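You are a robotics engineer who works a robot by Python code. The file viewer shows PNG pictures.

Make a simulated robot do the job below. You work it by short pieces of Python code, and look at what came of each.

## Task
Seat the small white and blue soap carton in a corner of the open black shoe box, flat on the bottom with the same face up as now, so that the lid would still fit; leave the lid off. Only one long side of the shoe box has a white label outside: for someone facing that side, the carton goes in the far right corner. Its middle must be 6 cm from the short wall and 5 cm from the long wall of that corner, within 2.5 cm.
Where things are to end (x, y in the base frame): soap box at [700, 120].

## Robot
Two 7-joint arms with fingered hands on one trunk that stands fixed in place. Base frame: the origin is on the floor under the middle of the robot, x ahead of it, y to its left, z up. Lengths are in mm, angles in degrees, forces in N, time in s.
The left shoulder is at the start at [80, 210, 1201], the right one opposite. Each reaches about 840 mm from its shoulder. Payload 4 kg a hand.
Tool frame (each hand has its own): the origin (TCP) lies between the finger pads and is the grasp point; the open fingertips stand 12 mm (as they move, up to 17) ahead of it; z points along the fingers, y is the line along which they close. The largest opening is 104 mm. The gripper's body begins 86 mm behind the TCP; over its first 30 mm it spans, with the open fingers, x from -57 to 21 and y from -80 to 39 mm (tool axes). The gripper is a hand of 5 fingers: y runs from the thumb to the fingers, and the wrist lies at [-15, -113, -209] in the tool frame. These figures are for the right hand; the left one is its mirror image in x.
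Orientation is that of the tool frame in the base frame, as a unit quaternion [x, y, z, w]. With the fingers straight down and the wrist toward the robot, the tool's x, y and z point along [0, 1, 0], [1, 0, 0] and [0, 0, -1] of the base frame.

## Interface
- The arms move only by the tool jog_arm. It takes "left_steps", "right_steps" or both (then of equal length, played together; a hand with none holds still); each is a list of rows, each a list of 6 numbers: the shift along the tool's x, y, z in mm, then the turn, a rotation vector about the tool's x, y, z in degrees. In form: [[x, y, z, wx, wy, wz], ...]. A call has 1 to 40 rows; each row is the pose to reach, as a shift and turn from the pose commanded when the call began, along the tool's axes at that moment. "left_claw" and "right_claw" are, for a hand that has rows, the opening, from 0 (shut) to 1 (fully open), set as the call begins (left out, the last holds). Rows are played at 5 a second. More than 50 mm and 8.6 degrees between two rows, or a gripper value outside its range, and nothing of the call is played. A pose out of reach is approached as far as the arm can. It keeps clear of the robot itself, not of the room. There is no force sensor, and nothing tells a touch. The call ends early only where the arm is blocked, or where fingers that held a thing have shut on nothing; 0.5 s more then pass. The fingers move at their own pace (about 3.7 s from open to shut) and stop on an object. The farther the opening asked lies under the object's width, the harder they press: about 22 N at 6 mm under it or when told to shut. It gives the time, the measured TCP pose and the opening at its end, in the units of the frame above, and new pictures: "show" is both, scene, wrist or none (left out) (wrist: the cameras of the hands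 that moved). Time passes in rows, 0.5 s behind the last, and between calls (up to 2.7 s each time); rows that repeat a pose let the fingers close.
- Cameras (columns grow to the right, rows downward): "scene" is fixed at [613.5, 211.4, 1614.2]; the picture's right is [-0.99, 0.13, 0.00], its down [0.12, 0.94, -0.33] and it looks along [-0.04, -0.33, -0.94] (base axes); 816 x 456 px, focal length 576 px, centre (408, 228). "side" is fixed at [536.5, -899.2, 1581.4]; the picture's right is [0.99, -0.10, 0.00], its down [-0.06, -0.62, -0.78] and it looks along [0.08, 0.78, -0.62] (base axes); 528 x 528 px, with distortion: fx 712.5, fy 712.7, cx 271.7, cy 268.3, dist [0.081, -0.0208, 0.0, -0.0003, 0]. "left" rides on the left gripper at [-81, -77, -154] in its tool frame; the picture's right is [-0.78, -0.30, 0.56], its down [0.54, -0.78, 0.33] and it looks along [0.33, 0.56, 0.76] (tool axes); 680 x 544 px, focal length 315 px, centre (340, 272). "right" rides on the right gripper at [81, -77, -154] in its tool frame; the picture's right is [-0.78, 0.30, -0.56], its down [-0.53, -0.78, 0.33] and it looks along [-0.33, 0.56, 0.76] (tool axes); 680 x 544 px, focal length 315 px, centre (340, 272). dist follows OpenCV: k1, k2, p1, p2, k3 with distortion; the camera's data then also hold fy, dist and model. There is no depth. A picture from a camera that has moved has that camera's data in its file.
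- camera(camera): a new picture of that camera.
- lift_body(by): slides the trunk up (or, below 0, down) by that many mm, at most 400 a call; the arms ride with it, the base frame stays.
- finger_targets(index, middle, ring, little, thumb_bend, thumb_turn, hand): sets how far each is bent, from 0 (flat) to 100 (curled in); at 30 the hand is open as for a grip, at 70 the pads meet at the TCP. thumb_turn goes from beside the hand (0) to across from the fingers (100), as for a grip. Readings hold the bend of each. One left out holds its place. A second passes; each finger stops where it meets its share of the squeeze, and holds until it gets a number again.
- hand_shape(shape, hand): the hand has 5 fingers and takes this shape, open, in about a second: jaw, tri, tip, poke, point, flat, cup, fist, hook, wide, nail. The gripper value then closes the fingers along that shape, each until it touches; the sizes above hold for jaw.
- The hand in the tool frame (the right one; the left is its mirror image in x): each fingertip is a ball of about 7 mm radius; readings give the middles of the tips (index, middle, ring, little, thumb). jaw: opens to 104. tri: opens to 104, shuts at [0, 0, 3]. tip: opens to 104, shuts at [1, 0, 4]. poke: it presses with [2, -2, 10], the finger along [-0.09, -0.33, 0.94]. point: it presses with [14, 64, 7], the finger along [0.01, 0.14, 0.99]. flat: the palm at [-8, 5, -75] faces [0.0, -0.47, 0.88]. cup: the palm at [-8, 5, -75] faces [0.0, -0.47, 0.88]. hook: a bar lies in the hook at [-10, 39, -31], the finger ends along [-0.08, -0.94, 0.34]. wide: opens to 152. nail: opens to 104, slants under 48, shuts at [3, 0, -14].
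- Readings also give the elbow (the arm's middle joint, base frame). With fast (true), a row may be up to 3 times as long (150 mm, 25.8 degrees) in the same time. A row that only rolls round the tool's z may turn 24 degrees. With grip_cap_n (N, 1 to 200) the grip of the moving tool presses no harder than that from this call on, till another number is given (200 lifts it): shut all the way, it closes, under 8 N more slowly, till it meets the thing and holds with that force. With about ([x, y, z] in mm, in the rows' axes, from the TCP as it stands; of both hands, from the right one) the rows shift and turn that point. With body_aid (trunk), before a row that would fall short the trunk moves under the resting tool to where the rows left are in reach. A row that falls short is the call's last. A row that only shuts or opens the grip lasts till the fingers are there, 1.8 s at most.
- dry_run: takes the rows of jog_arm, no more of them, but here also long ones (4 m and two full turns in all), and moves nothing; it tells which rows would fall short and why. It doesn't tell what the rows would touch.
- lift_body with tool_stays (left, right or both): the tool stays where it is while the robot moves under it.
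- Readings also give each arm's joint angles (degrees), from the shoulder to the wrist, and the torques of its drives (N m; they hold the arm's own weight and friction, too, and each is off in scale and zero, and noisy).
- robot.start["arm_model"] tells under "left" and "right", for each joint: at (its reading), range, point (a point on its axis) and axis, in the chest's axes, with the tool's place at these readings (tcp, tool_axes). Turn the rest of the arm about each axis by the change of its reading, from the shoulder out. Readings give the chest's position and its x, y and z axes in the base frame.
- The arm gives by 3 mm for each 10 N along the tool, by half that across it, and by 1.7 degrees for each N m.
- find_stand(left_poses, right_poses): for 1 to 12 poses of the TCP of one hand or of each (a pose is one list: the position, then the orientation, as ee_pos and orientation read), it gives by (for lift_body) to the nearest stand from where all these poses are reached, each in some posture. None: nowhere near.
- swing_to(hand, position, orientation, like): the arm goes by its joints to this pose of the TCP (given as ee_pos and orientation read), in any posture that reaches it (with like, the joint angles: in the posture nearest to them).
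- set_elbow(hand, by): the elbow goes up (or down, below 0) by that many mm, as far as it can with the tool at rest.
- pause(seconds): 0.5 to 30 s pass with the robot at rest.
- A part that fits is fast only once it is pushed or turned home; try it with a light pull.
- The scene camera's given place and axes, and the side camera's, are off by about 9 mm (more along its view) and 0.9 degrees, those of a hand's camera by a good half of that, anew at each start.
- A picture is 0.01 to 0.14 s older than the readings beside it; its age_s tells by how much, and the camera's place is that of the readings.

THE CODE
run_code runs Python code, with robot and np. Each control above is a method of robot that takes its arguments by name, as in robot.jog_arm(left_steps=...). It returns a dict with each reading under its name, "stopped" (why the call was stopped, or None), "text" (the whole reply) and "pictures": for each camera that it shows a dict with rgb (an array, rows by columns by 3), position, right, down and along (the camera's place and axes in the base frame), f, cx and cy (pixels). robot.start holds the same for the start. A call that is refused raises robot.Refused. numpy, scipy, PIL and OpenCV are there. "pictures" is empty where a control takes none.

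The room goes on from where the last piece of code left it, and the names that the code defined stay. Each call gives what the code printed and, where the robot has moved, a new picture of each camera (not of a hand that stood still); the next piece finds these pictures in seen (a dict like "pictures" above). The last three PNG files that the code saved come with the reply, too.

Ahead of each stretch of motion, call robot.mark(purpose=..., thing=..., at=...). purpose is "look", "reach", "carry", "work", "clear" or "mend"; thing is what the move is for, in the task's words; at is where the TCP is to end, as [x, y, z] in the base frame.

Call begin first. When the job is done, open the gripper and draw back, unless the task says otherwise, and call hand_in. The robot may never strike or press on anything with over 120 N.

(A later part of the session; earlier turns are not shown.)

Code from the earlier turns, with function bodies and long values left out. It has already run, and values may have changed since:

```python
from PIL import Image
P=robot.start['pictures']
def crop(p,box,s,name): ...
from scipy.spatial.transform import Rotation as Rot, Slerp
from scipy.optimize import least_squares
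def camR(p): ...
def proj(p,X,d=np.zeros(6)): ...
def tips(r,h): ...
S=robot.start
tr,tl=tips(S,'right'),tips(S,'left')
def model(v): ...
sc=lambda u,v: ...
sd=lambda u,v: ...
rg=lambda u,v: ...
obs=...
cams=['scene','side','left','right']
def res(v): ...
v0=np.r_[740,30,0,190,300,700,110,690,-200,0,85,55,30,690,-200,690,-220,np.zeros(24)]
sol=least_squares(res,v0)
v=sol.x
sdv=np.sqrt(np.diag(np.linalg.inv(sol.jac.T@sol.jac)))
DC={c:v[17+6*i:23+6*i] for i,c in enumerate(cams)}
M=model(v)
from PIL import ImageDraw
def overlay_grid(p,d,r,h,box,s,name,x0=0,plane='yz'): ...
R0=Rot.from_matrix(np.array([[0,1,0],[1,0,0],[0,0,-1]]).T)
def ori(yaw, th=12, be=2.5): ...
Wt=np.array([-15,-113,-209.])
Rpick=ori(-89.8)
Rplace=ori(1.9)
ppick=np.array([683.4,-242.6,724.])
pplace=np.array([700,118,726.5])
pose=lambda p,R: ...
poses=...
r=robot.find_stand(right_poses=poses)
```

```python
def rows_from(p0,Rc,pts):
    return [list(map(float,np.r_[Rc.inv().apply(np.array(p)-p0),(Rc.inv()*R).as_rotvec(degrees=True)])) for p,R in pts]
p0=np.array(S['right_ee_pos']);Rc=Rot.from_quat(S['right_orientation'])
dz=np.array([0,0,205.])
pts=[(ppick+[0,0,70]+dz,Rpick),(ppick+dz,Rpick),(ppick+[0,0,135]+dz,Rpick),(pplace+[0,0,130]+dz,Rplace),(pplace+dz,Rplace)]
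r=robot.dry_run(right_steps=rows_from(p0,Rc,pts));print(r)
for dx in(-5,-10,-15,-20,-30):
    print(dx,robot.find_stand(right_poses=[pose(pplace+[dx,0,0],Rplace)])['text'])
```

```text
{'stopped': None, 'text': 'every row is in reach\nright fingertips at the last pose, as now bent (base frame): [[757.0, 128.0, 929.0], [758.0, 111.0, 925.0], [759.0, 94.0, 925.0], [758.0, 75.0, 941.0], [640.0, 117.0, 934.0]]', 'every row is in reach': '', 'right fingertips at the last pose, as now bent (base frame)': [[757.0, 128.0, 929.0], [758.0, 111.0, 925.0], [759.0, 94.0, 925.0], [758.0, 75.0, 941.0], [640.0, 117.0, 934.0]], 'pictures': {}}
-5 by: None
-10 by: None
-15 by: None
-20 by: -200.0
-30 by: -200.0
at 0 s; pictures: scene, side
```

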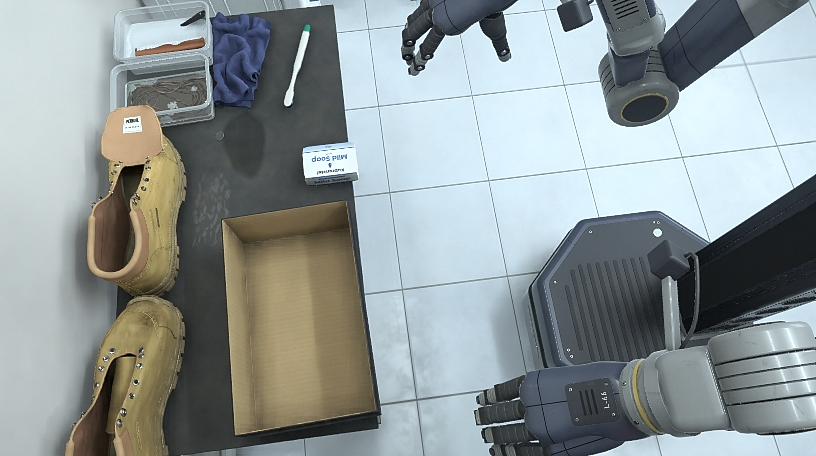

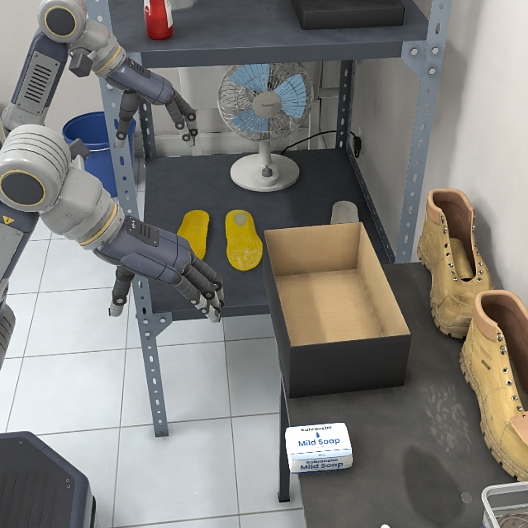

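```python
for th,be in((12,2.5),(15,4),(18,5)):
  for dx in(0,4,8,12,16,20):
    Rp=ori(1.9,th,be);Rk=ori(-89.8,th,be)
    q=pplace+[dx,0,0]
    pts=[(ppick+[0,0,70]+dz,Rk),(ppick+dz,Rk),(ppick+[0,0,135]+dz,Rk),(q+[0,0,130]+dz,Rp),(q+dz,Rp)]
    r=robot.dry_run(right_steps=rows_from(p0,Rc,pts));print(th,be,dx,round(np.linalg.norm(q+Rp.apply(Wt)-[79.4,-210,996]),1),r['text'].split('right fingertips')[0][:260])
```

```text
12 2.5 0 586.3 every row is in reach

12 2.5 4 589.8 every row is in reach

12 2.5 8 593.4 every row is in reach

12 2.5 12 596.9 every row is in reach

12 2.5 16 600.5 every row is in reach

12 2.5 20 604.0 right hand would fall short: row 4 (row 4: joint 4 at its end (1 is at the shoulder); short by 5.0 mm and 1.0 degrees; the last pose is in reach with the trunk moved by -50.0 mm; with body_aid the robot looks for a place from which the rows are in reach)

15 4 0 586.7 every row is in reach

15 4 4 590.3 every row is in reach

15 4 8 593.9 every row is in reach

15 4 12 597.5 every row is in reach

15 4 16 601.1 every row is in reach

15 4 20 604.7 right hand would fall short: row 4 (row 4: joint 4 at its end (1 is at the shoulder); short by 6.0 mm and 1.0 degrees; the last pose is in reach with the trunk moved by -50.0 mm; with body_aid the robot looks for a place from which the rows are in reach)

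18 5 0 586.1 every row is in reach

18 5 4 589.7 every row is in reach

18 5 8 593.3 every row is in reach

18 5 12 596.9 every row is in reach

18 5 16 600.6 every row is in reach

18 5 20 604.2 right hand would fall short: row 4 (row 4: joint 4 at its end (1 is at the shoulder); short by 4.0 mm and 1.0 degrees; the last pose is in reach with the trunk moved by -50.0 mm; with body_aid the robot looks for a place from which the rows are in reach)
at 0 s; pictures: scene, side
```

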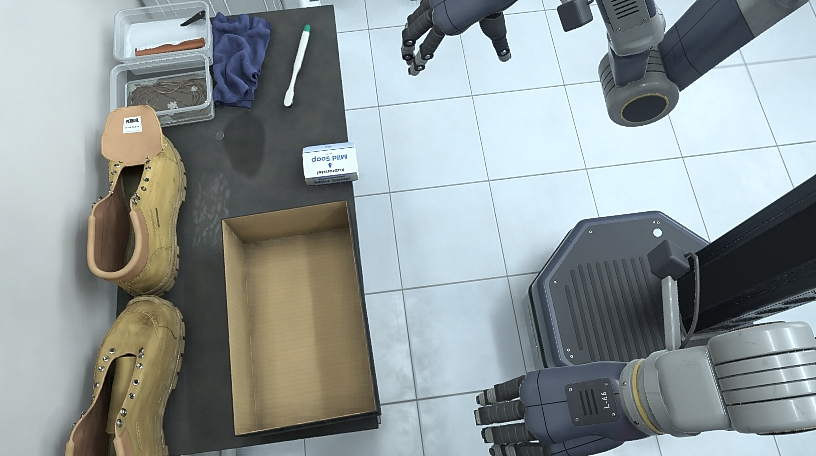

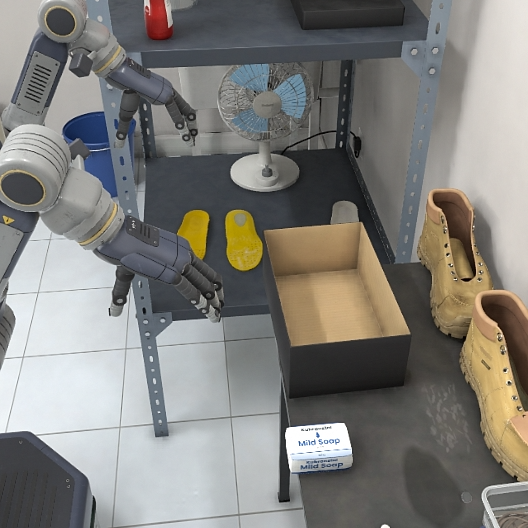

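```python
TH,BE=12,3.0
Rpick=ori(-89.8,TH,BE);Rplace=ori(1.9,TH,BE)
def cur(r): return np.array(r['right_ee_pos']),Rot.from_quat(r['right_orientation'])
def ease(n): 
    t=np.arange(1,n+1)/n; return .5-.5*np.cos(np.pi*t)
def slerp(Ra,Rb,s): return Ra*Rot.from_rotvec((Ra.inv()*Rb).as_rotvec()*s)
def brief(r):
    for k in('stopped','clock','right_ee_pos','right_orientation','right_width','right_bend','right_fingertips','right_joint angles','right_joint torques','right_elbow','chest position','left_ee_pos'): print(k,r.get(k))
robot.mark(purpose='reach',thing='soap carton',at=[683,-243,724])
r=robot.lift_body(by=-205);brief(r)
p0,Rc=cur(r)
hover=np.array([683.4,-242.6,768])
pts=[(np.r_[p0[:2]+(hover-p0)[:2]*s,p0[2]+(hover-p0)[2]*s**3],slerp(Rc,Rpick,s)) for s in ease(18)]
rows=rows_from(p0,Rc,pts)
d=robot.dry_run(right_steps=rows);print(d['text'])
if 'every row is in reach' in d['text'] and r['stopped'] is None:
    r=robot.jog_arm(right_steps=rows,right_claw=0.82,show='both');brief(r)
    cmd=(hover,Rpick)
```

```text
stopped None
clock 3.0
right_ee_pos [483.0, -222.3, 794.8]
right_orientation [0.707, 0.707, -0.001, -0.001]
right_width 103.9
right_bend [30.0, 30.0, 30.0, 30.0, 30.0, 97.0]
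right_fingertips [[6.1, 58.2, 3.2], [-11.1, 58.7, 4.4], [-27.8, 58.8, 0.8], [-43.5, 56.6, -18.6], [0.4, -59.0, 1.8]]
right_joint angles [-4.9, 34.9, 12.3, 115.0, -2.6, -112.3, -9.4]
right_joint torques [0.04, 10.05, 0.24, 3.84, 0.12, 0.94, 0.07]
right_elbow [233.1, -192.2, 739.7]
chest position [2.1, 0.7, 995.0]
left_ee_pos [465.5, 198.7, 793.2]
every row is in reach
right fingertips at the last pose, as now bent (base frame): [[690.0, -301.0, 763.0], [674.0, -302.0, 758.0], [656.0, -302.0, 759.0], [638.0, -301.0, 774.0], [682.0, -184.0, 769.0]]
stopped None
clock 7.5
right_ee_pos [682.8, -242.9, 767.3]
right_orientation [0.994, 0.005, 0.105, -0.025]
right_width 86.1
right_bend [38.0, 37.0, 37.0, 38.0, 36.0, 98.0]
right_fingertips [[5.9, 48.9, 3.8], [-11.0, 49.9, 3.7], [-25.9, 50.4, -0.1], [-42.9, 51.1, -15.6], [0.2, -49.9, 3.3]]
right_joint angles [-12.3, 67.3, 13.8, 42.5, -48.2, -96.5, 88.1]
right_joint torques [0.09, 17.22, -1.17, 5.77, -0.85, 0.23, 0.0]
right_elbow [340.2, -149.4, 861.7]
chest position [3.0, 1.1, 996.6]
left_ee_pos [464.8, 199.5, 793.6]
at 8 s; pictures: scene, right, left, side
```

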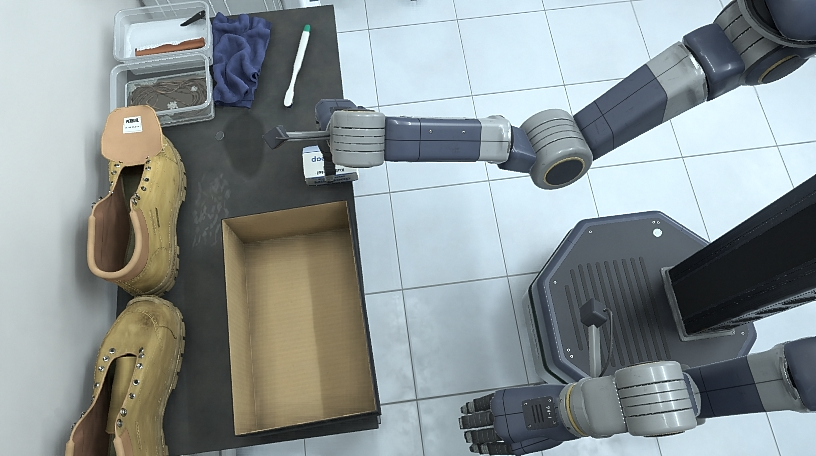

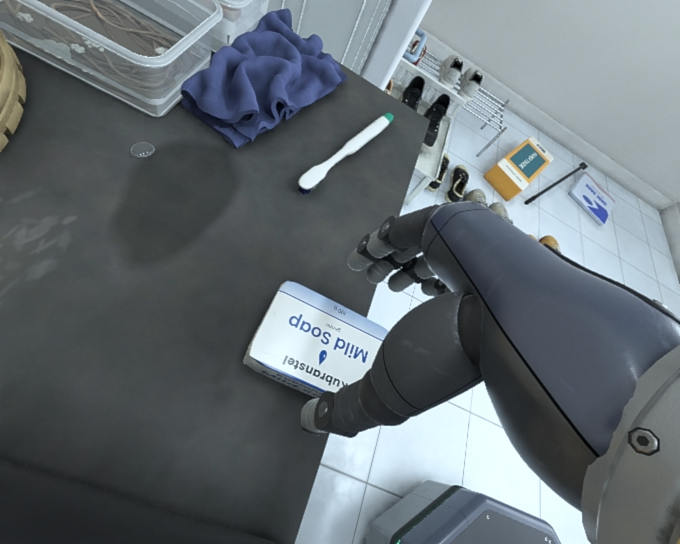

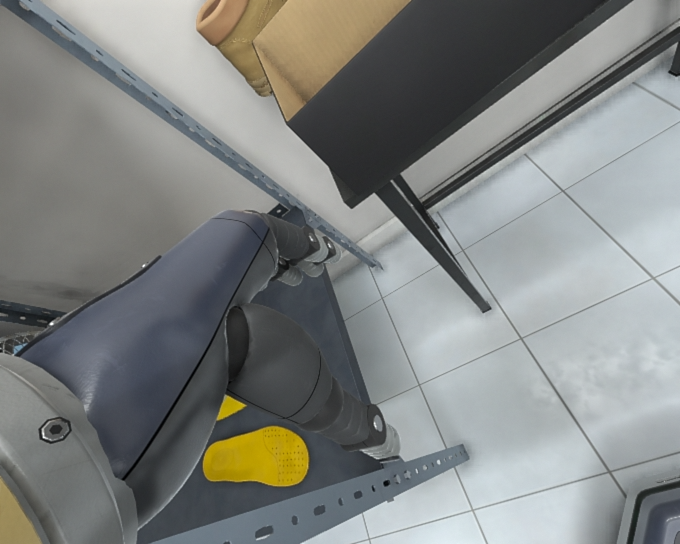

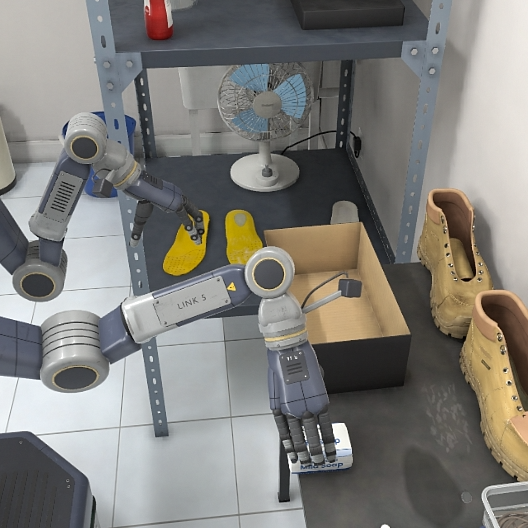

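```python
H1=dict(seen); r1=r
def ov(p,d,lines,pts,box,s,name):
    im=Image.fromarray(np.asarray(p['rgb']).astype(np.uint8)).crop(box); im=im.resize((im.width*s,im.height*s),Image.BICUBIC)
    dr=ImageDraw.Draw(im)
    for l in lines: dr.line([tuple(a) for a in (proj(p,np.array(l),d)-box[:2])*s],fill=(255,0,0))
    for q in pts:
        a=(proj(p,q,d)[0]-box[:2])*s; dr.ellipse([a[0]-4,a[1]-4,a[0]+4,a[1]+4],outline=(0,255,0),width=2)
    im.save(name)
L=[[M[k] for k in('s1','s2','s3','s4','s1')],[M[k] for k in('s2','b2','b1')]]
ov(H1['right'],DC['right'],L,list(tips(r,'right'))+[M['logo'],M['g']],(220,210,460,450),4,'a.png')
ov(H1['side'],DC['side'],L,list(tips(r,'right'))+[M['logo'],M['g']],(250,370,370,490),8,'b.png')
```

```text
at 8 s; pictures: a.png, b.png
```

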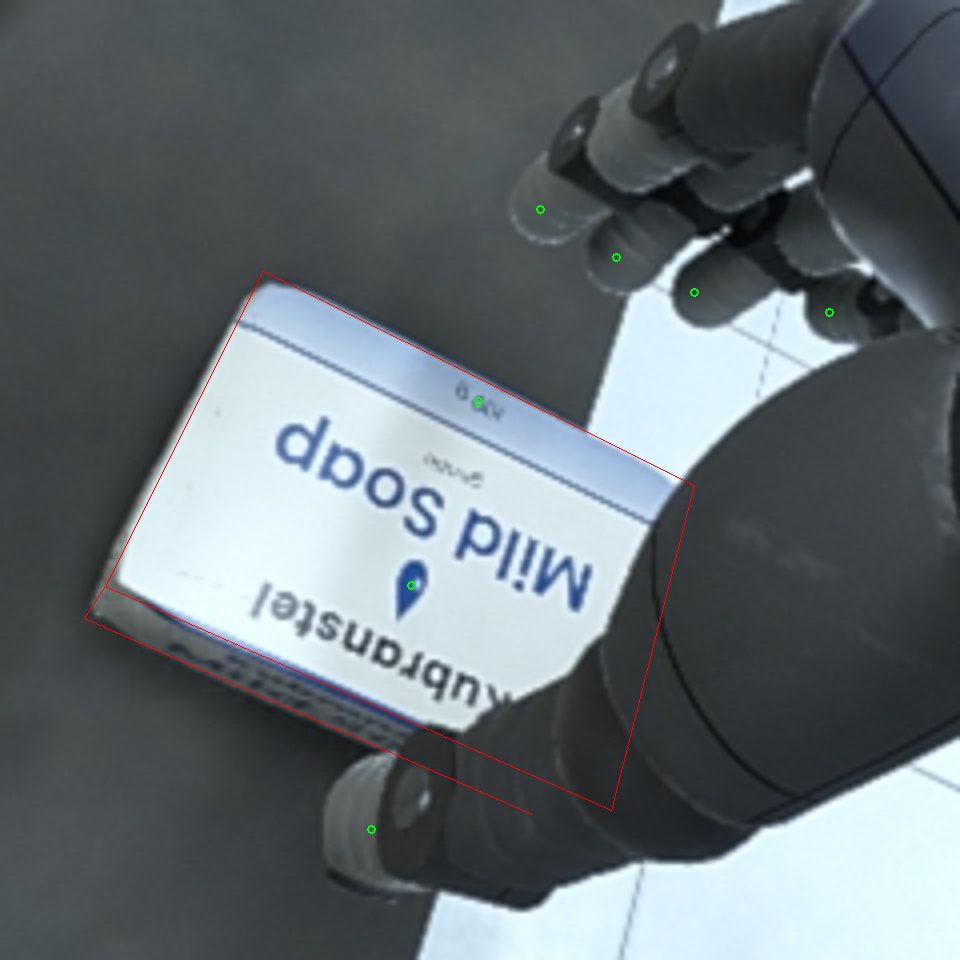

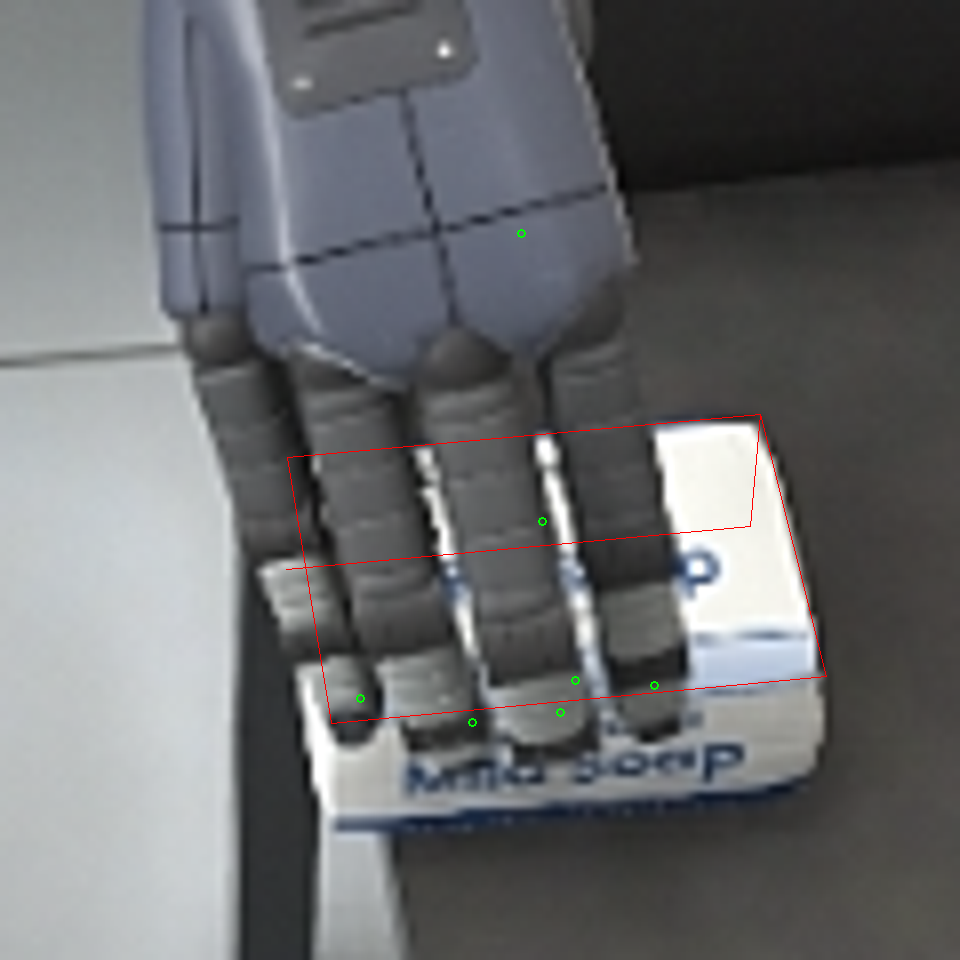

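```python
ppick=np.array([684.4,-242.4,724.0])
robot.mark(purpose='reach',thing='soap carton',at=list(map(float,ppick)))
pts=[(cmd[0]+(ppick-cmd[0])*s,Rpick) for s in ease(6)]
r=robot.jog_arm(right_steps=rows_from(*cmd,pts));brief(r);cmd=(ppick,Rpick)
if r['stopped'] is None:
    r=robot.jog_arm(right_steps=[[0]*6],right_claw=0.0,grip_cap_n=12,show='both');brief(r)
```

```text
stopped None
clock 9.0
right_ee_pos [683.7, -242.2, 723.1]
right_orientation [0.994, 0.006, 0.105, -0.026]
right_width 86.1
right_bend [38.0, 37.0, 37.0, 38.0, 36.0, 98.0]
right_fingertips [[5.9, 48.9, 3.8], [-11.0, 49.9, 3.7], [-25.9, 50.4, -0.1], [-42.9, 51.1, -15.6], [0.2, -49.9, 3.3]]
right_joint angles [-12.1, 63.7, 14.1, 40.4, -47.5, -92.1, 91.6]
right_joint torques [0.41, 17.03, -1.12, 5.99, -0.85, 0.3, 0.05]
right_elbow [332.0, -151.4, 843.8]
chest position [3.0, 1.1, 996.6]
left_ee_pos [464.8, 199.5, 793.6]
stopped None
clock 10.9
right_ee_pos [683.8, -242.1, 723.5]
right_orientation [0.994, 0.005, 0.105, -0.025]
right_width 56.2
right_bend [50.0, 50.0, 51.0, 52.0, 47.0, 99.0]
right_fingertips [[5.7, 32.9, 3.8], [-11.5, 33.1, 4.1], [-28.1, 31.4, -0.5], [-43.1, 33.2, -12.1], [1.3, -39.3, 3.5]]
right_joint angles [-12.2, 63.7, 14.0, 40.4, -47.5, -92.1, 91.6]
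right_joint torques [0.57, 17.36, -0.75, 5.83, -0.83, 0.2, 0.0]
right_elbow [332.0, -151.4, 843.8]
chest position [3.0, 1.1, 996.6]
left_ee_pos [464.8, 199.5, 793.5]
at 11 s; pictures: scene, right, side
```

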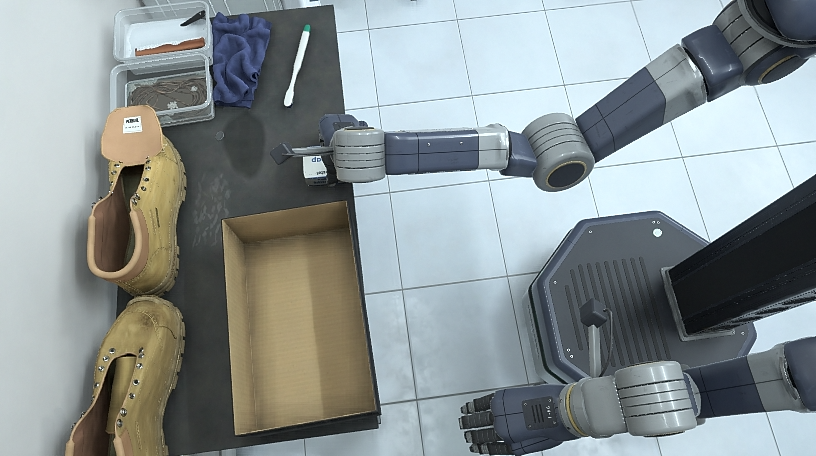

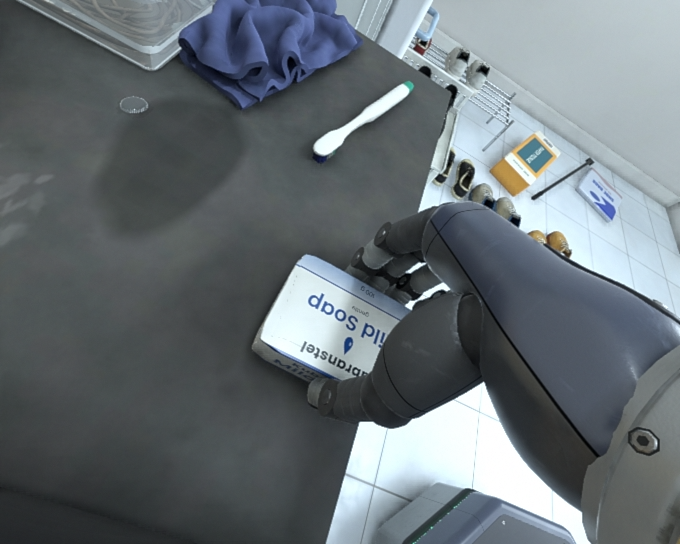

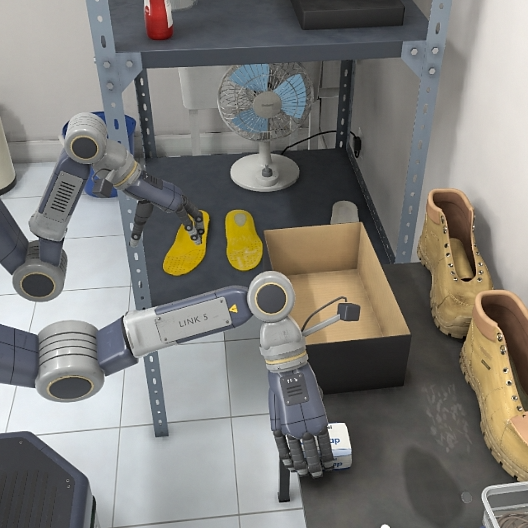

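```python
H2=dict(seen); r2=r
ov(H2['right'],DC['right'],L,list(tips(r,'right'))+[M['logo'],M['g']],(220,210,460,450),4,'a.png')
ov(H2['side'],DC['side'],L,list(tips(r,'right'))+[M['logo'],M['g']],(250,370,370,490),8,'b.png')
def ray(p,uv,d=np.zeros(6)):
    R=camR(p)@Rot.from_rotvec(np.radians(d[3:])).as_matrix(); c=np.array(p['position'])+camR(p)@d[:3]
    return c,R@np.array([(uv[0]-p['cx'])/p['f'],(uv[1]-p['cy'])/p['f'],1])
def onz(p,uv,z,d): c,w=ray(p,uv,d); return c+w*(z-c[2])/w[2]
print(onz(H2['right'],(348.5,344),733.9,DC['right']),onz(H2['right'],(367,292),733.9,DC['right']))
print(onz(H1['right'],(323,356.5),733.9,DC['right']),onz(H1['right'],(340,310.5),733.9,DC['right']))
pp,RR=cur(r)
for uv in[(393,428),(370,421),(335,420),(412,418)]:
    c,w=ray(H2['right'],uv,DC['right']);c=RR.inv().apply(c-pp);w=RR.inv().apply(w);print(uv,c+w*(1-c[0])/w[0],c+w*(6-c[0])/w[0])
```

```text
[ 683.08 -231.16  733.9 ] [ 682.55 -265.43  733.9 ]
[ 681.22 -232.71  733.9 ] [ 681.32 -268.    733.9 ]
(393, 428) [  1.   -52.38 -56.47] [  6.   -53.86 -62.23]
(370, 421) [  1.   -50.35 -42.59] [  6.   -51.95 -49.19]
(335, 420) [  1.   -50.57 -17.22] [  6.   -52.16 -25.38]
(412, 418) [  1.   -48.79 -64.97] [  6.   -50.49 -70.2 ]
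at 11 s; pictures: a.png, b.png
```

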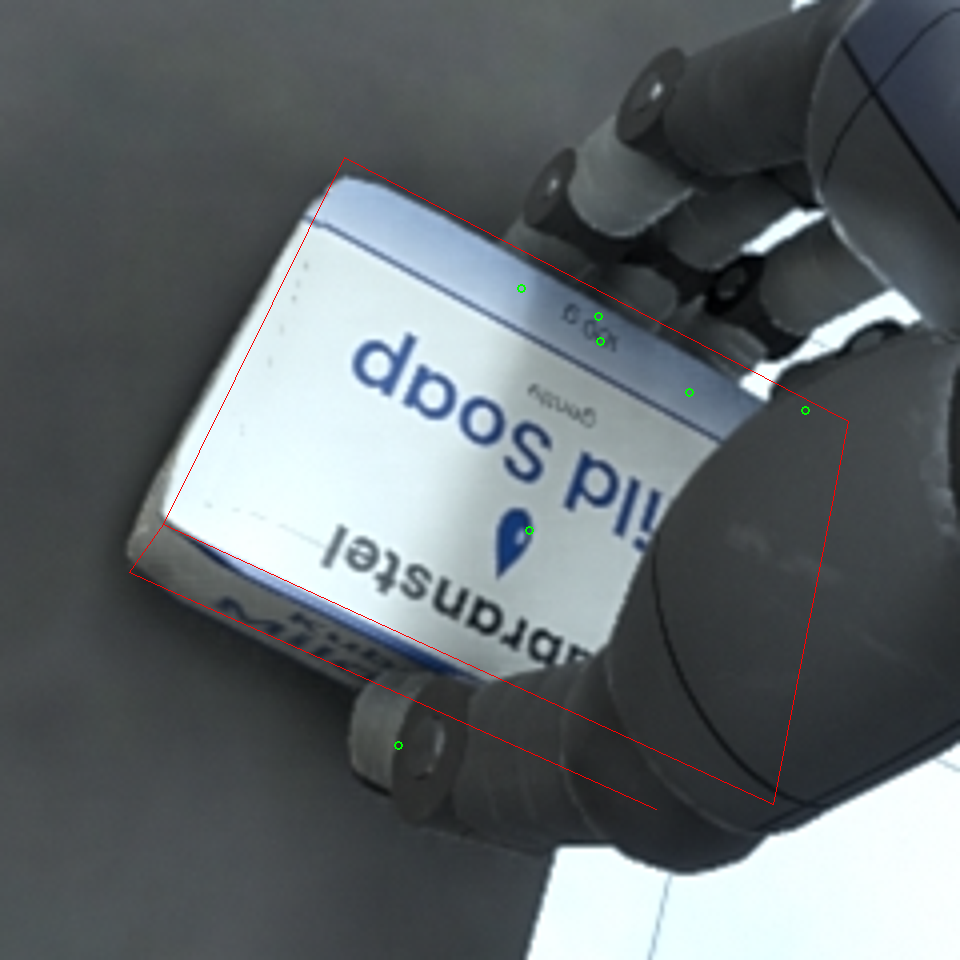

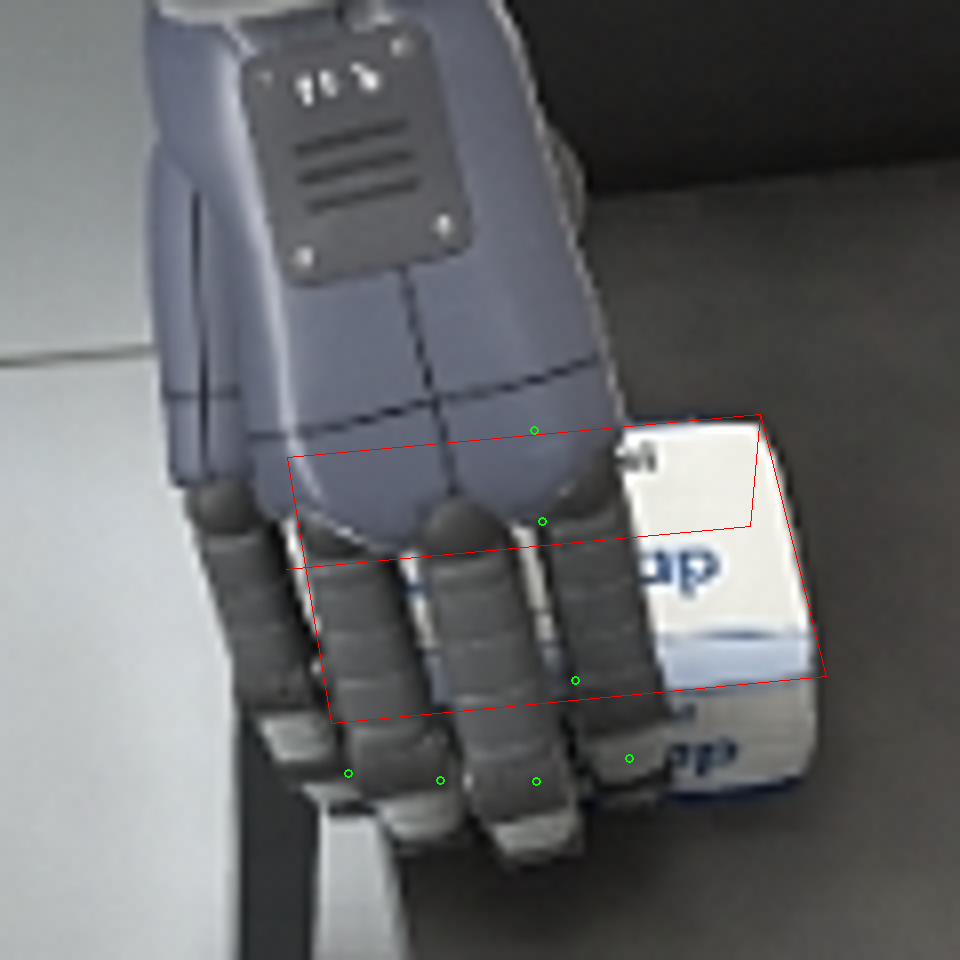

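```python
above=np.array([704,118,848.])
ctrl=np.array([ppick,ppick+[0,-4,130],[686,-245,900],[695,-120,885],[704,110,875],above])
from math import comb
def bez(c,t): n=len(c)-1; return sum(comb(n,i)*t**i*(1-t)**(n-i)*c[i] for i in range(n+1))
tt=np.linspace(0,1,400);B=np.array([bez(ctrl,t) for t in tt]);sl=np.r_[0,np.cumsum(np.linalg.norm(np.diff(B,axis=0),axis=1))];sl/=sl[-1]
sm=lambda x:(lambda y:y*y*(3-2*y))(np.clip(x,0,1))
N=30;pts=[]
for i,s in enumerate(ease(N)):
    p=bez(ctrl,np.interp(s,sl,tt)); a=sm((i+1-5)/(N-7))
    pts.append((p,ori(-89.8+91.7*a,TH,BE)))
for p,R in pts[::2]: print(p,np.linalg.norm(p+R.apply(Wt)-[80,-209,997]).round(0))
ok=all(p[2]-22>825 for p,R in pts if -190<p[1]<-65);print(ok)
rows=rows_from(*cmd,pts)
d=robot.dry_run(right_steps=rows+rows_from(*cmd,[(np.array([704,118,725.]),Rplace)]));print(d['text'])
```

```text
[ 684.4  -242.44  725.32] 553.0
[ 684.41 -242.74  735.75] 552.0
[ 684.45 -243.14  756.16] 550.0
[ 684.66 -242.48  785.65] 546.0
[ 685.39 -236.03  822.27] 538.0
[ 687.4  -210.62  856.52] 533.0
[ 690.29 -166.38  873.3 ] 531.0
[ 693.15 -116.87  878.56] 530.0
[695.79 -67.03 878.62] 534.0
[698.15 -19.42 876.04] 541.0
[700.16  23.81 871.95] 552.0
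[701.79  60.73 866.95] 565.0
[702.98  89.66 861.32] 577.0
[703.72 109.09 855.18] 586.0
[703.99 117.47 849.2 ] 590.0
True
every row is in reach
right fingertips at the last pose, as now bent (base frame): [[736.0, 125.0, 721.0], [737.0, 109.0, 717.0], [737.0, 91.0, 717.0], [739.0, 74.0, 726.0], [665.0, 117.0, 724.0]]
at 11 s; pictures: scene, side
```

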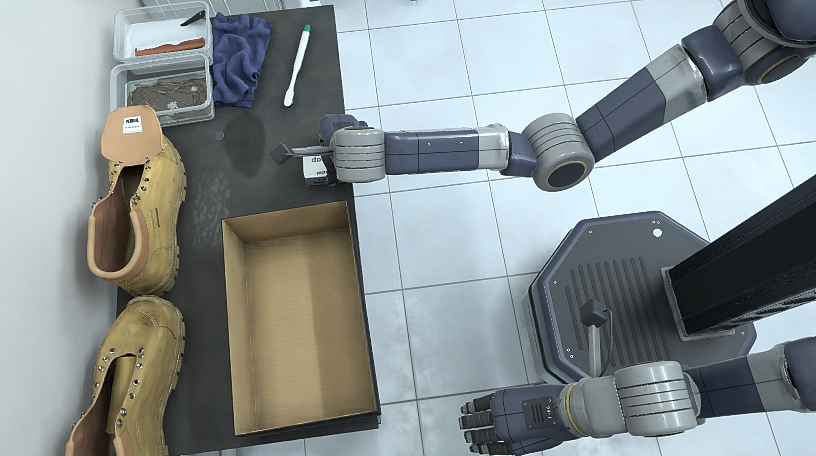

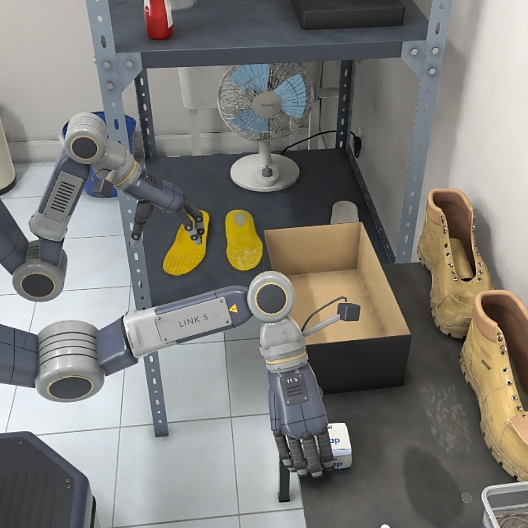

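```python
robot.mark(purpose='carry',thing='soap carton',at=[704,118,726])
r=robot.jog_arm(right_steps=rows,show='both');brief(r);cmd=(above,Rplace)
H3=r['pictures'];r3=r
pg,Rg=cur(r2)
sh=np.array([0.8,1.2,0])
ST={k:Rg.inv().apply(M[k]+sh-pg) for k in('s1','s2','s3','s4','b1','b2','b3','b4','logo','g')}
def soap_now(r):
    p,R=cur(r);return {k:p+R.apply(q) for k,q in ST.items()}
def lines(m): return [[m[k] for k in('s1','s2','s3','s4','s1')],[m[k] for k in('b1','b2','b3','b4','b1')]]
seg=lambda a,b:[a+(b-a)*t for t in np.linspace(0,1,12)]
BL=[seg(M['D']+(M['A']-M['D'])*.9,M['D']),seg(M['D'],M['C']),seg(M['C'],M['B']),seg(M['B'],M['A'])]
m=soap_now(r)
ov(H3['right'],DC['right'],lines(m)+BL,[m['logo'],m['g']],(0,0,680,544),2,'a.png')
ov(H3['side'],DC['side'],lines(m)+BL,list(tips(r,'right')),(190,100,390,300),5,'b.png')
ov(H3['scene'],DC['scene'],lines(m)+BL,[m['logo'],m['g']],(270,270,450,450),5,'c.png')
```

```text
stopped None
clock 17.8
right_ee_pos [703.5, 118.4, 848.6]
right_orientation [0.689, 0.717, 0.057, -0.095]
right_width 54.7
right_bend [50.0, 50.0, 51.0, 52.0, 49.0, 100.0]
right_fingertips [[5.7, 32.9, 3.8], [-11.5, 33.1, 4.1], [-28.1, 31.4, -0.5], [-43.1, 33.2, -12.1], [0.1, -39.4, 3.6]]
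right_joint angles [-28.6, 87.0, 11.3, 18.4, -15.3, -69.0, 27.1]
right_joint torques [0.29, 20.58, 0.23, 6.99, -0.11, 0.9, 0.0]
right_elbow [337.4, -67.6, 961.0]
chest position [3.3, 0.3, 996.2]
left_ee_pos [464.8, 200.0, 793.4]
Traceback (most recent call last):
  File "code14", line 15, in <module>
    ov(H3['side'],DC['side'],lines(m)+BL,list(tips(r,'right')),(190,100,390,300),5,'b.png')
       ~~^^^^^^^^
KeyError: 'side'
at 18 s; pictures: scene, right, side, a.png
```

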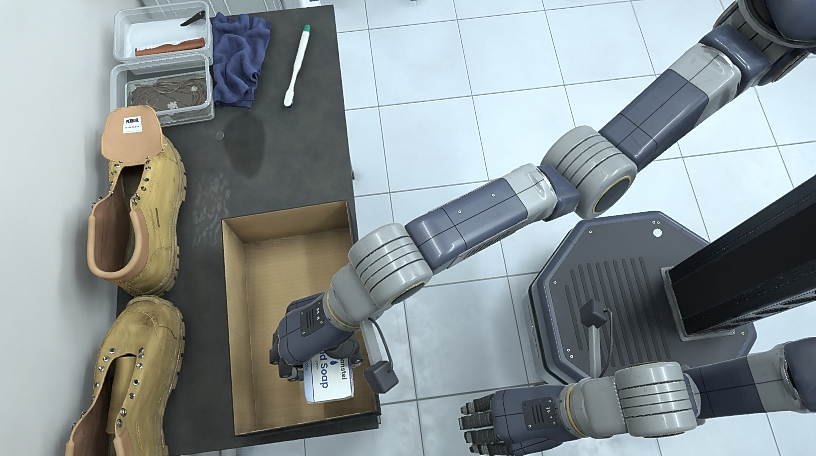

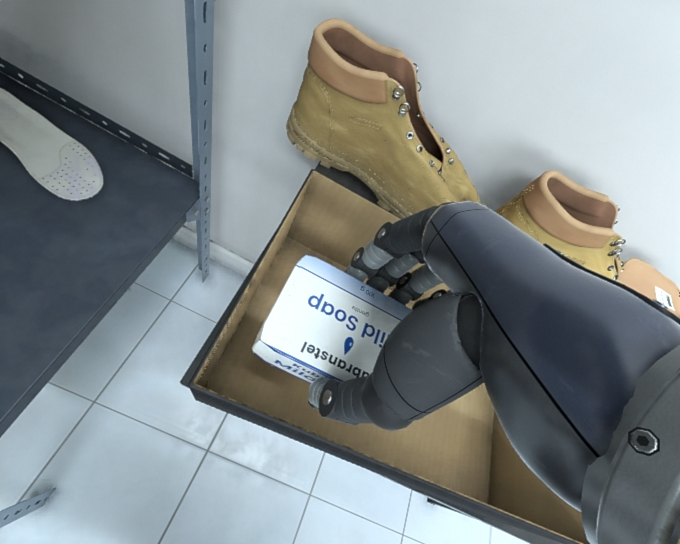

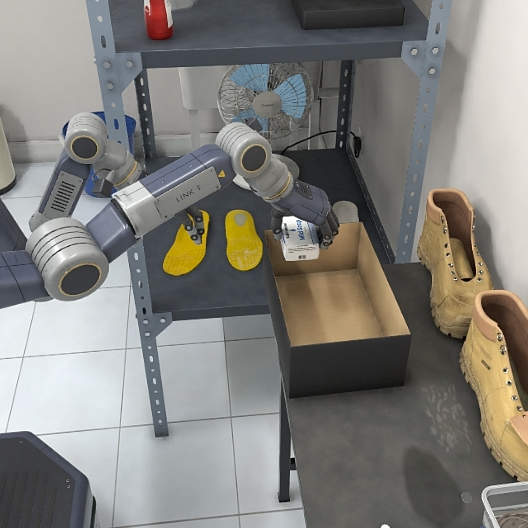

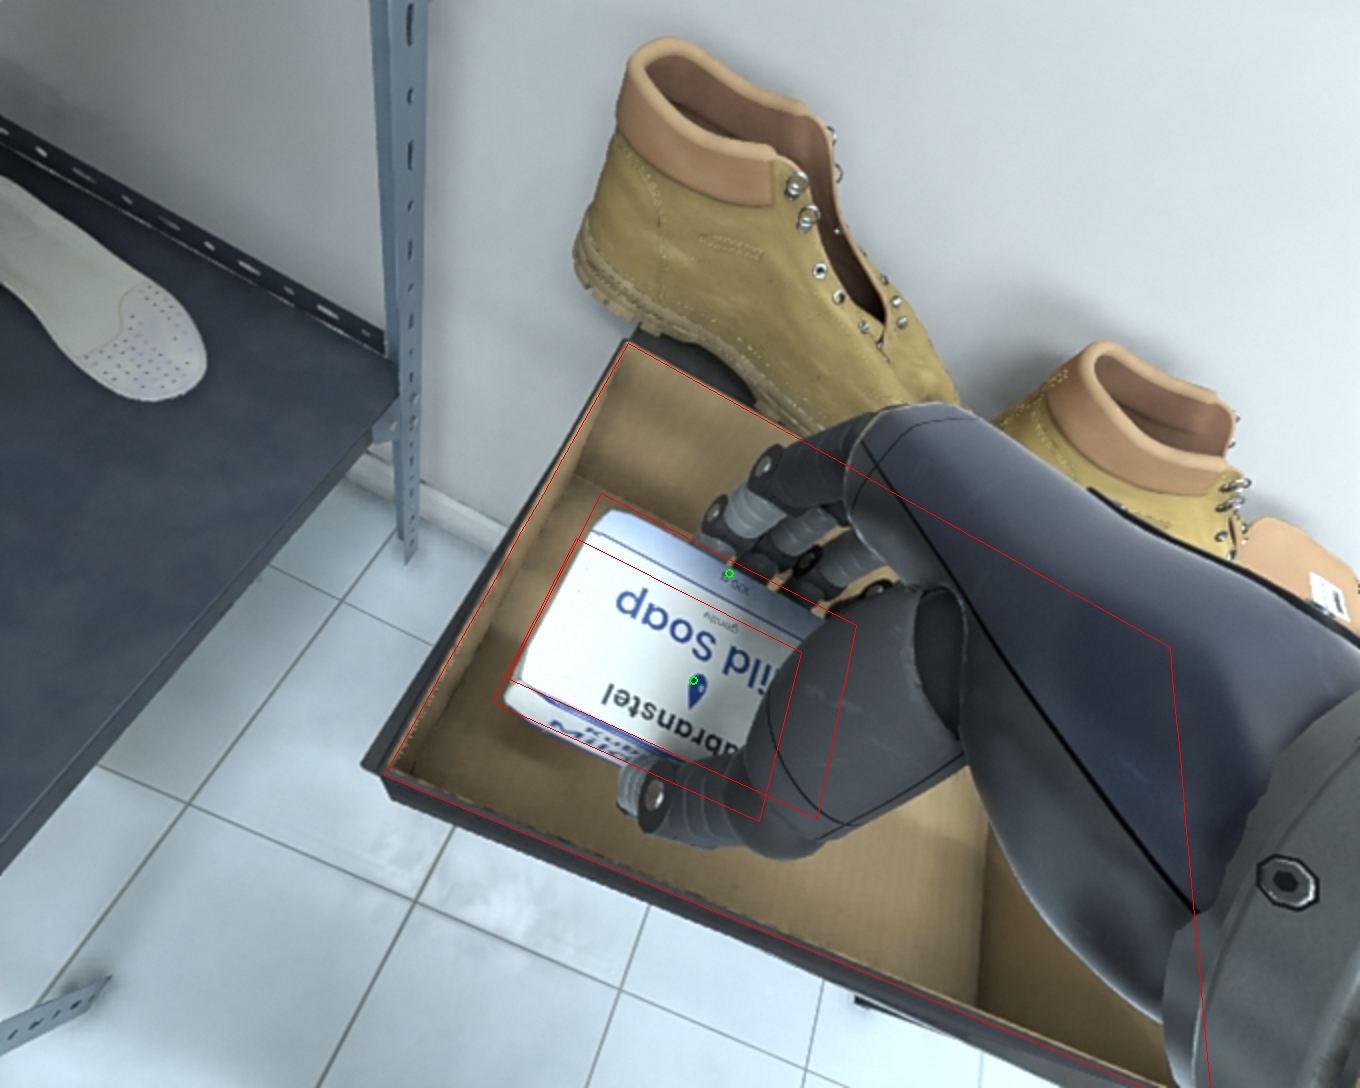

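```python
H3=dict(seen)
ov(H3['right'],DC['right'],BL,[],(170,330,450,500),4,'a.png')
ov(H3['side'],DC['side'],lines(m)+BL,list(tips(r,'right')),(200,110,380,290),6,'b.png')
lf=robot.camera(camera='left')['pictures']['left']
Image.fromarray(np.asarray(lf['rgb']).astype(np.uint8)).save('c.png')
img=np.asarray(H3['right']['rgb']).astype(float)
Rb=Rot.from_euler('z',1.9,degrees=True)
from scipy.ndimage import map_coordinates
for w in(30,80,130):
    us=np.arange(-4,7,1.0);q=M['D']+Rb.apply(np.c_[us,-w+0*us,0*us]);uv=proj(H3['right'],q,DC['right'])-.5
    print(w,[(u,tuple(int(map_coordinates(img[...,c],[[b],[a]],order=1)[0]) for c in(0,2))) for u,(a,b) in zip(us.tolist(),uv)])
```

```text
30 [(-4.0, (59, 70)), (-3.0, (54, 62)), (-2.0, (48, 58)), (-1.0, (46, 55)), (0.0, (60, 70)), (1.0, (66, 73)), (2.0, (58, 48)), (3.0, (83, 59)), (4.0, (82, 54)), (5.0, (85, 57)), (6.0, (88, 59))]
80 [(-4.0, (57, 73)), (-3.0, (55, 65)), (-2.0, (50, 60)), (-1.0, (48, 59)), (0.0, (62, 73)), (1.0, (69, 74)), (2.0, (77, 61)), (3.0, (94, 66)), (4.0, (93, 65)), (5.0, (96, 67)), (6.0, (97, 67))]
130 [(-4.0, (66, 80)), (-3.0, (61, 72)), (-2.0, (54, 64)), (-1.0, (53, 63)), (0.0, (59, 70)), (1.0, (61, 64)), (2.0, (96, 75)), (3.0, (116, 81)), (4.0, (116, 80)), (5.0, (119, 82)), (6.0, (121, 83))]
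at 18 s; pictures: a.png, b.png, c.png
```

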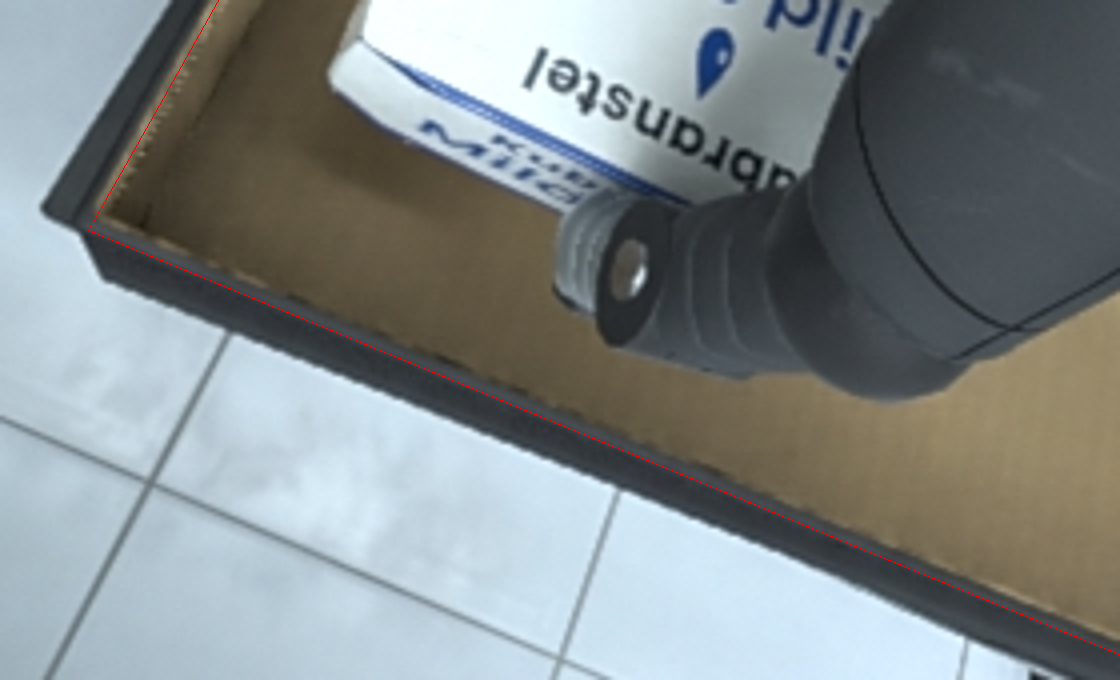

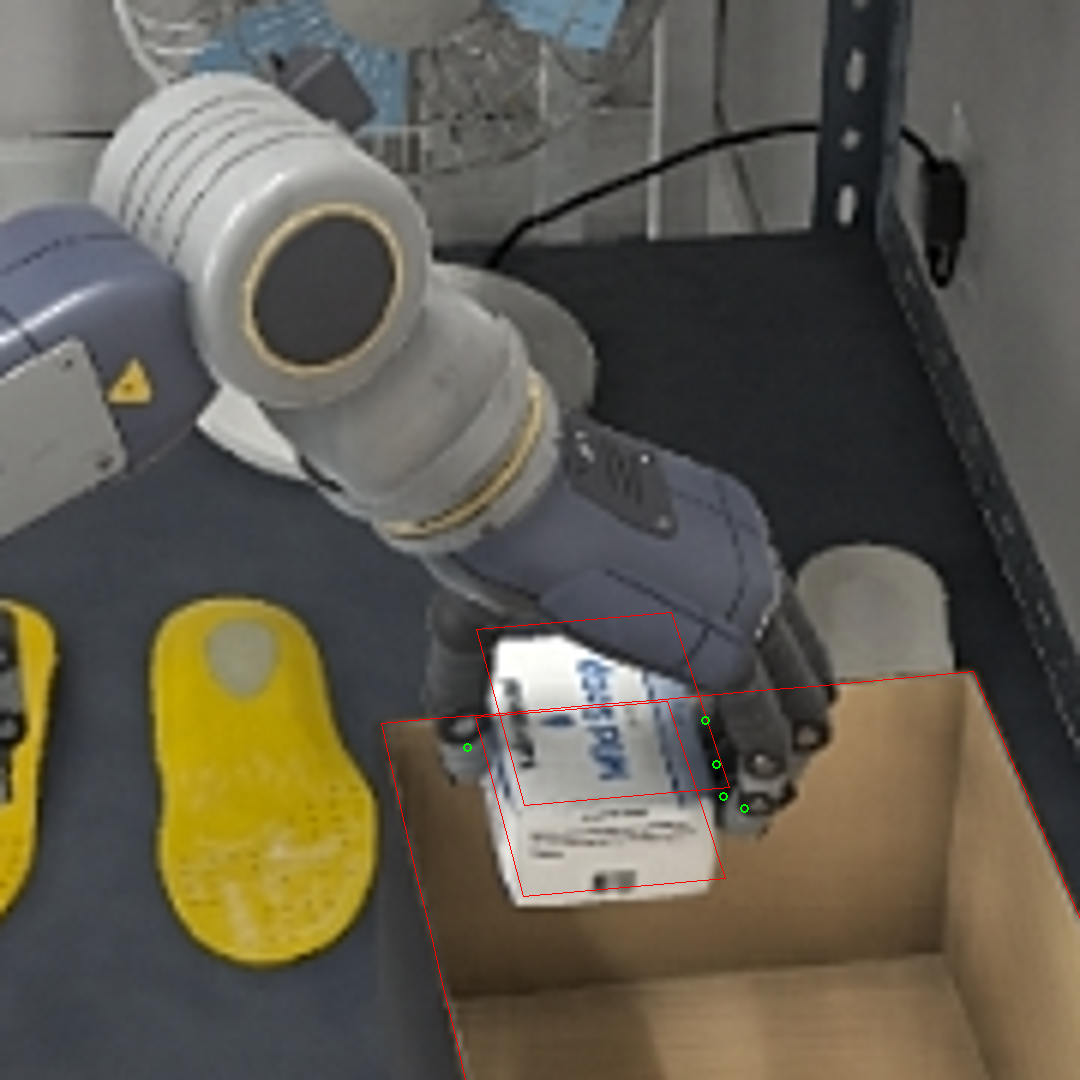

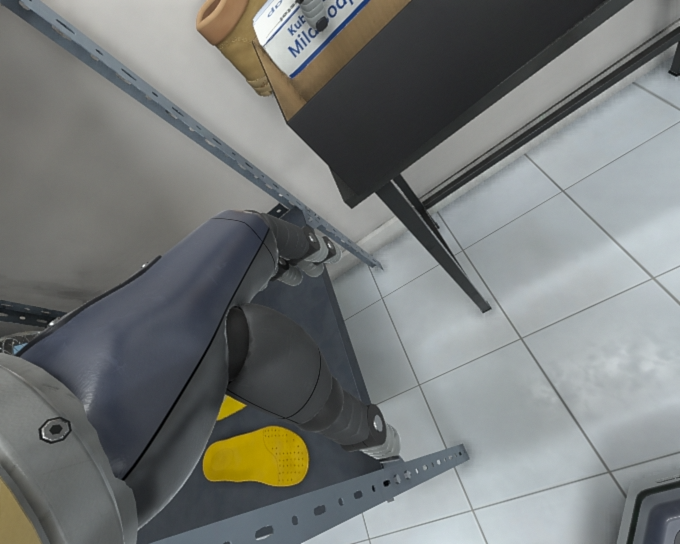

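```python
pplace=np.array([705.0,118.0,725.8])
robot.mark(purpose='carry',thing='soap carton',at=list(map(float,pplace)))
pts=[(cmd[0]+(pplace-cmd[0])*s,Rplace) for s in ease(14)]
r=robot.jog_arm(right_steps=rows_from(*cmd,pts),show='both');brief(r);cmd=(pplace,Rplace);r4=r
H4=dict(r['pictures']);H4['side']=robot.camera(camera='side')['pictures']['side'];H4['left']=robot.camera(camera='left')['pictures']['left']
m=soap_now(r)
ov(H4['right'],DC['right'],BL[:2],[m['logo'],m['g']],(0,0,680,544),2,'a.png')
ov(H4['side'],DC['side'],lines(m)+BL,list(tips(r,'right')),(200,160,380,340),6,'b.png')
crop(H4['left'],(230,0,480,220),4,'c.png')
```

```text
stopped None
clock 21.1
right_ee_pos [705.0, 116.4, 727.7]
right_orientation [0.689, 0.717, 0.057, -0.093]
right_width 54.5
right_bend [50.0, 50.0, 51.0, 52.0, 49.0, 100.0]
right_fingertips [[5.8, 33.3, 4.2], [-11.5, 33.1, 4.1], [-27.4, 32.1, -0.5], [-43.1, 33.2, -12.1], [0.1, -39.4, 3.6]]
right_joint angles [-28.4, 75.6, 10.9, 17.4, -14.8, -56.6, 28.2]
right_joint torques [0.76, 18.22, 0.08, 5.69, -0.27, 0.61, 0.03]
right_elbow [328.3, -70.6, 901.8]
chest position [2.8, 1.8, 995.8]
left_ee_pos [464.9, 199.6, 793.1]
at 21 s; pictures: scene, right, side, a.png, b.png, c.png
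```

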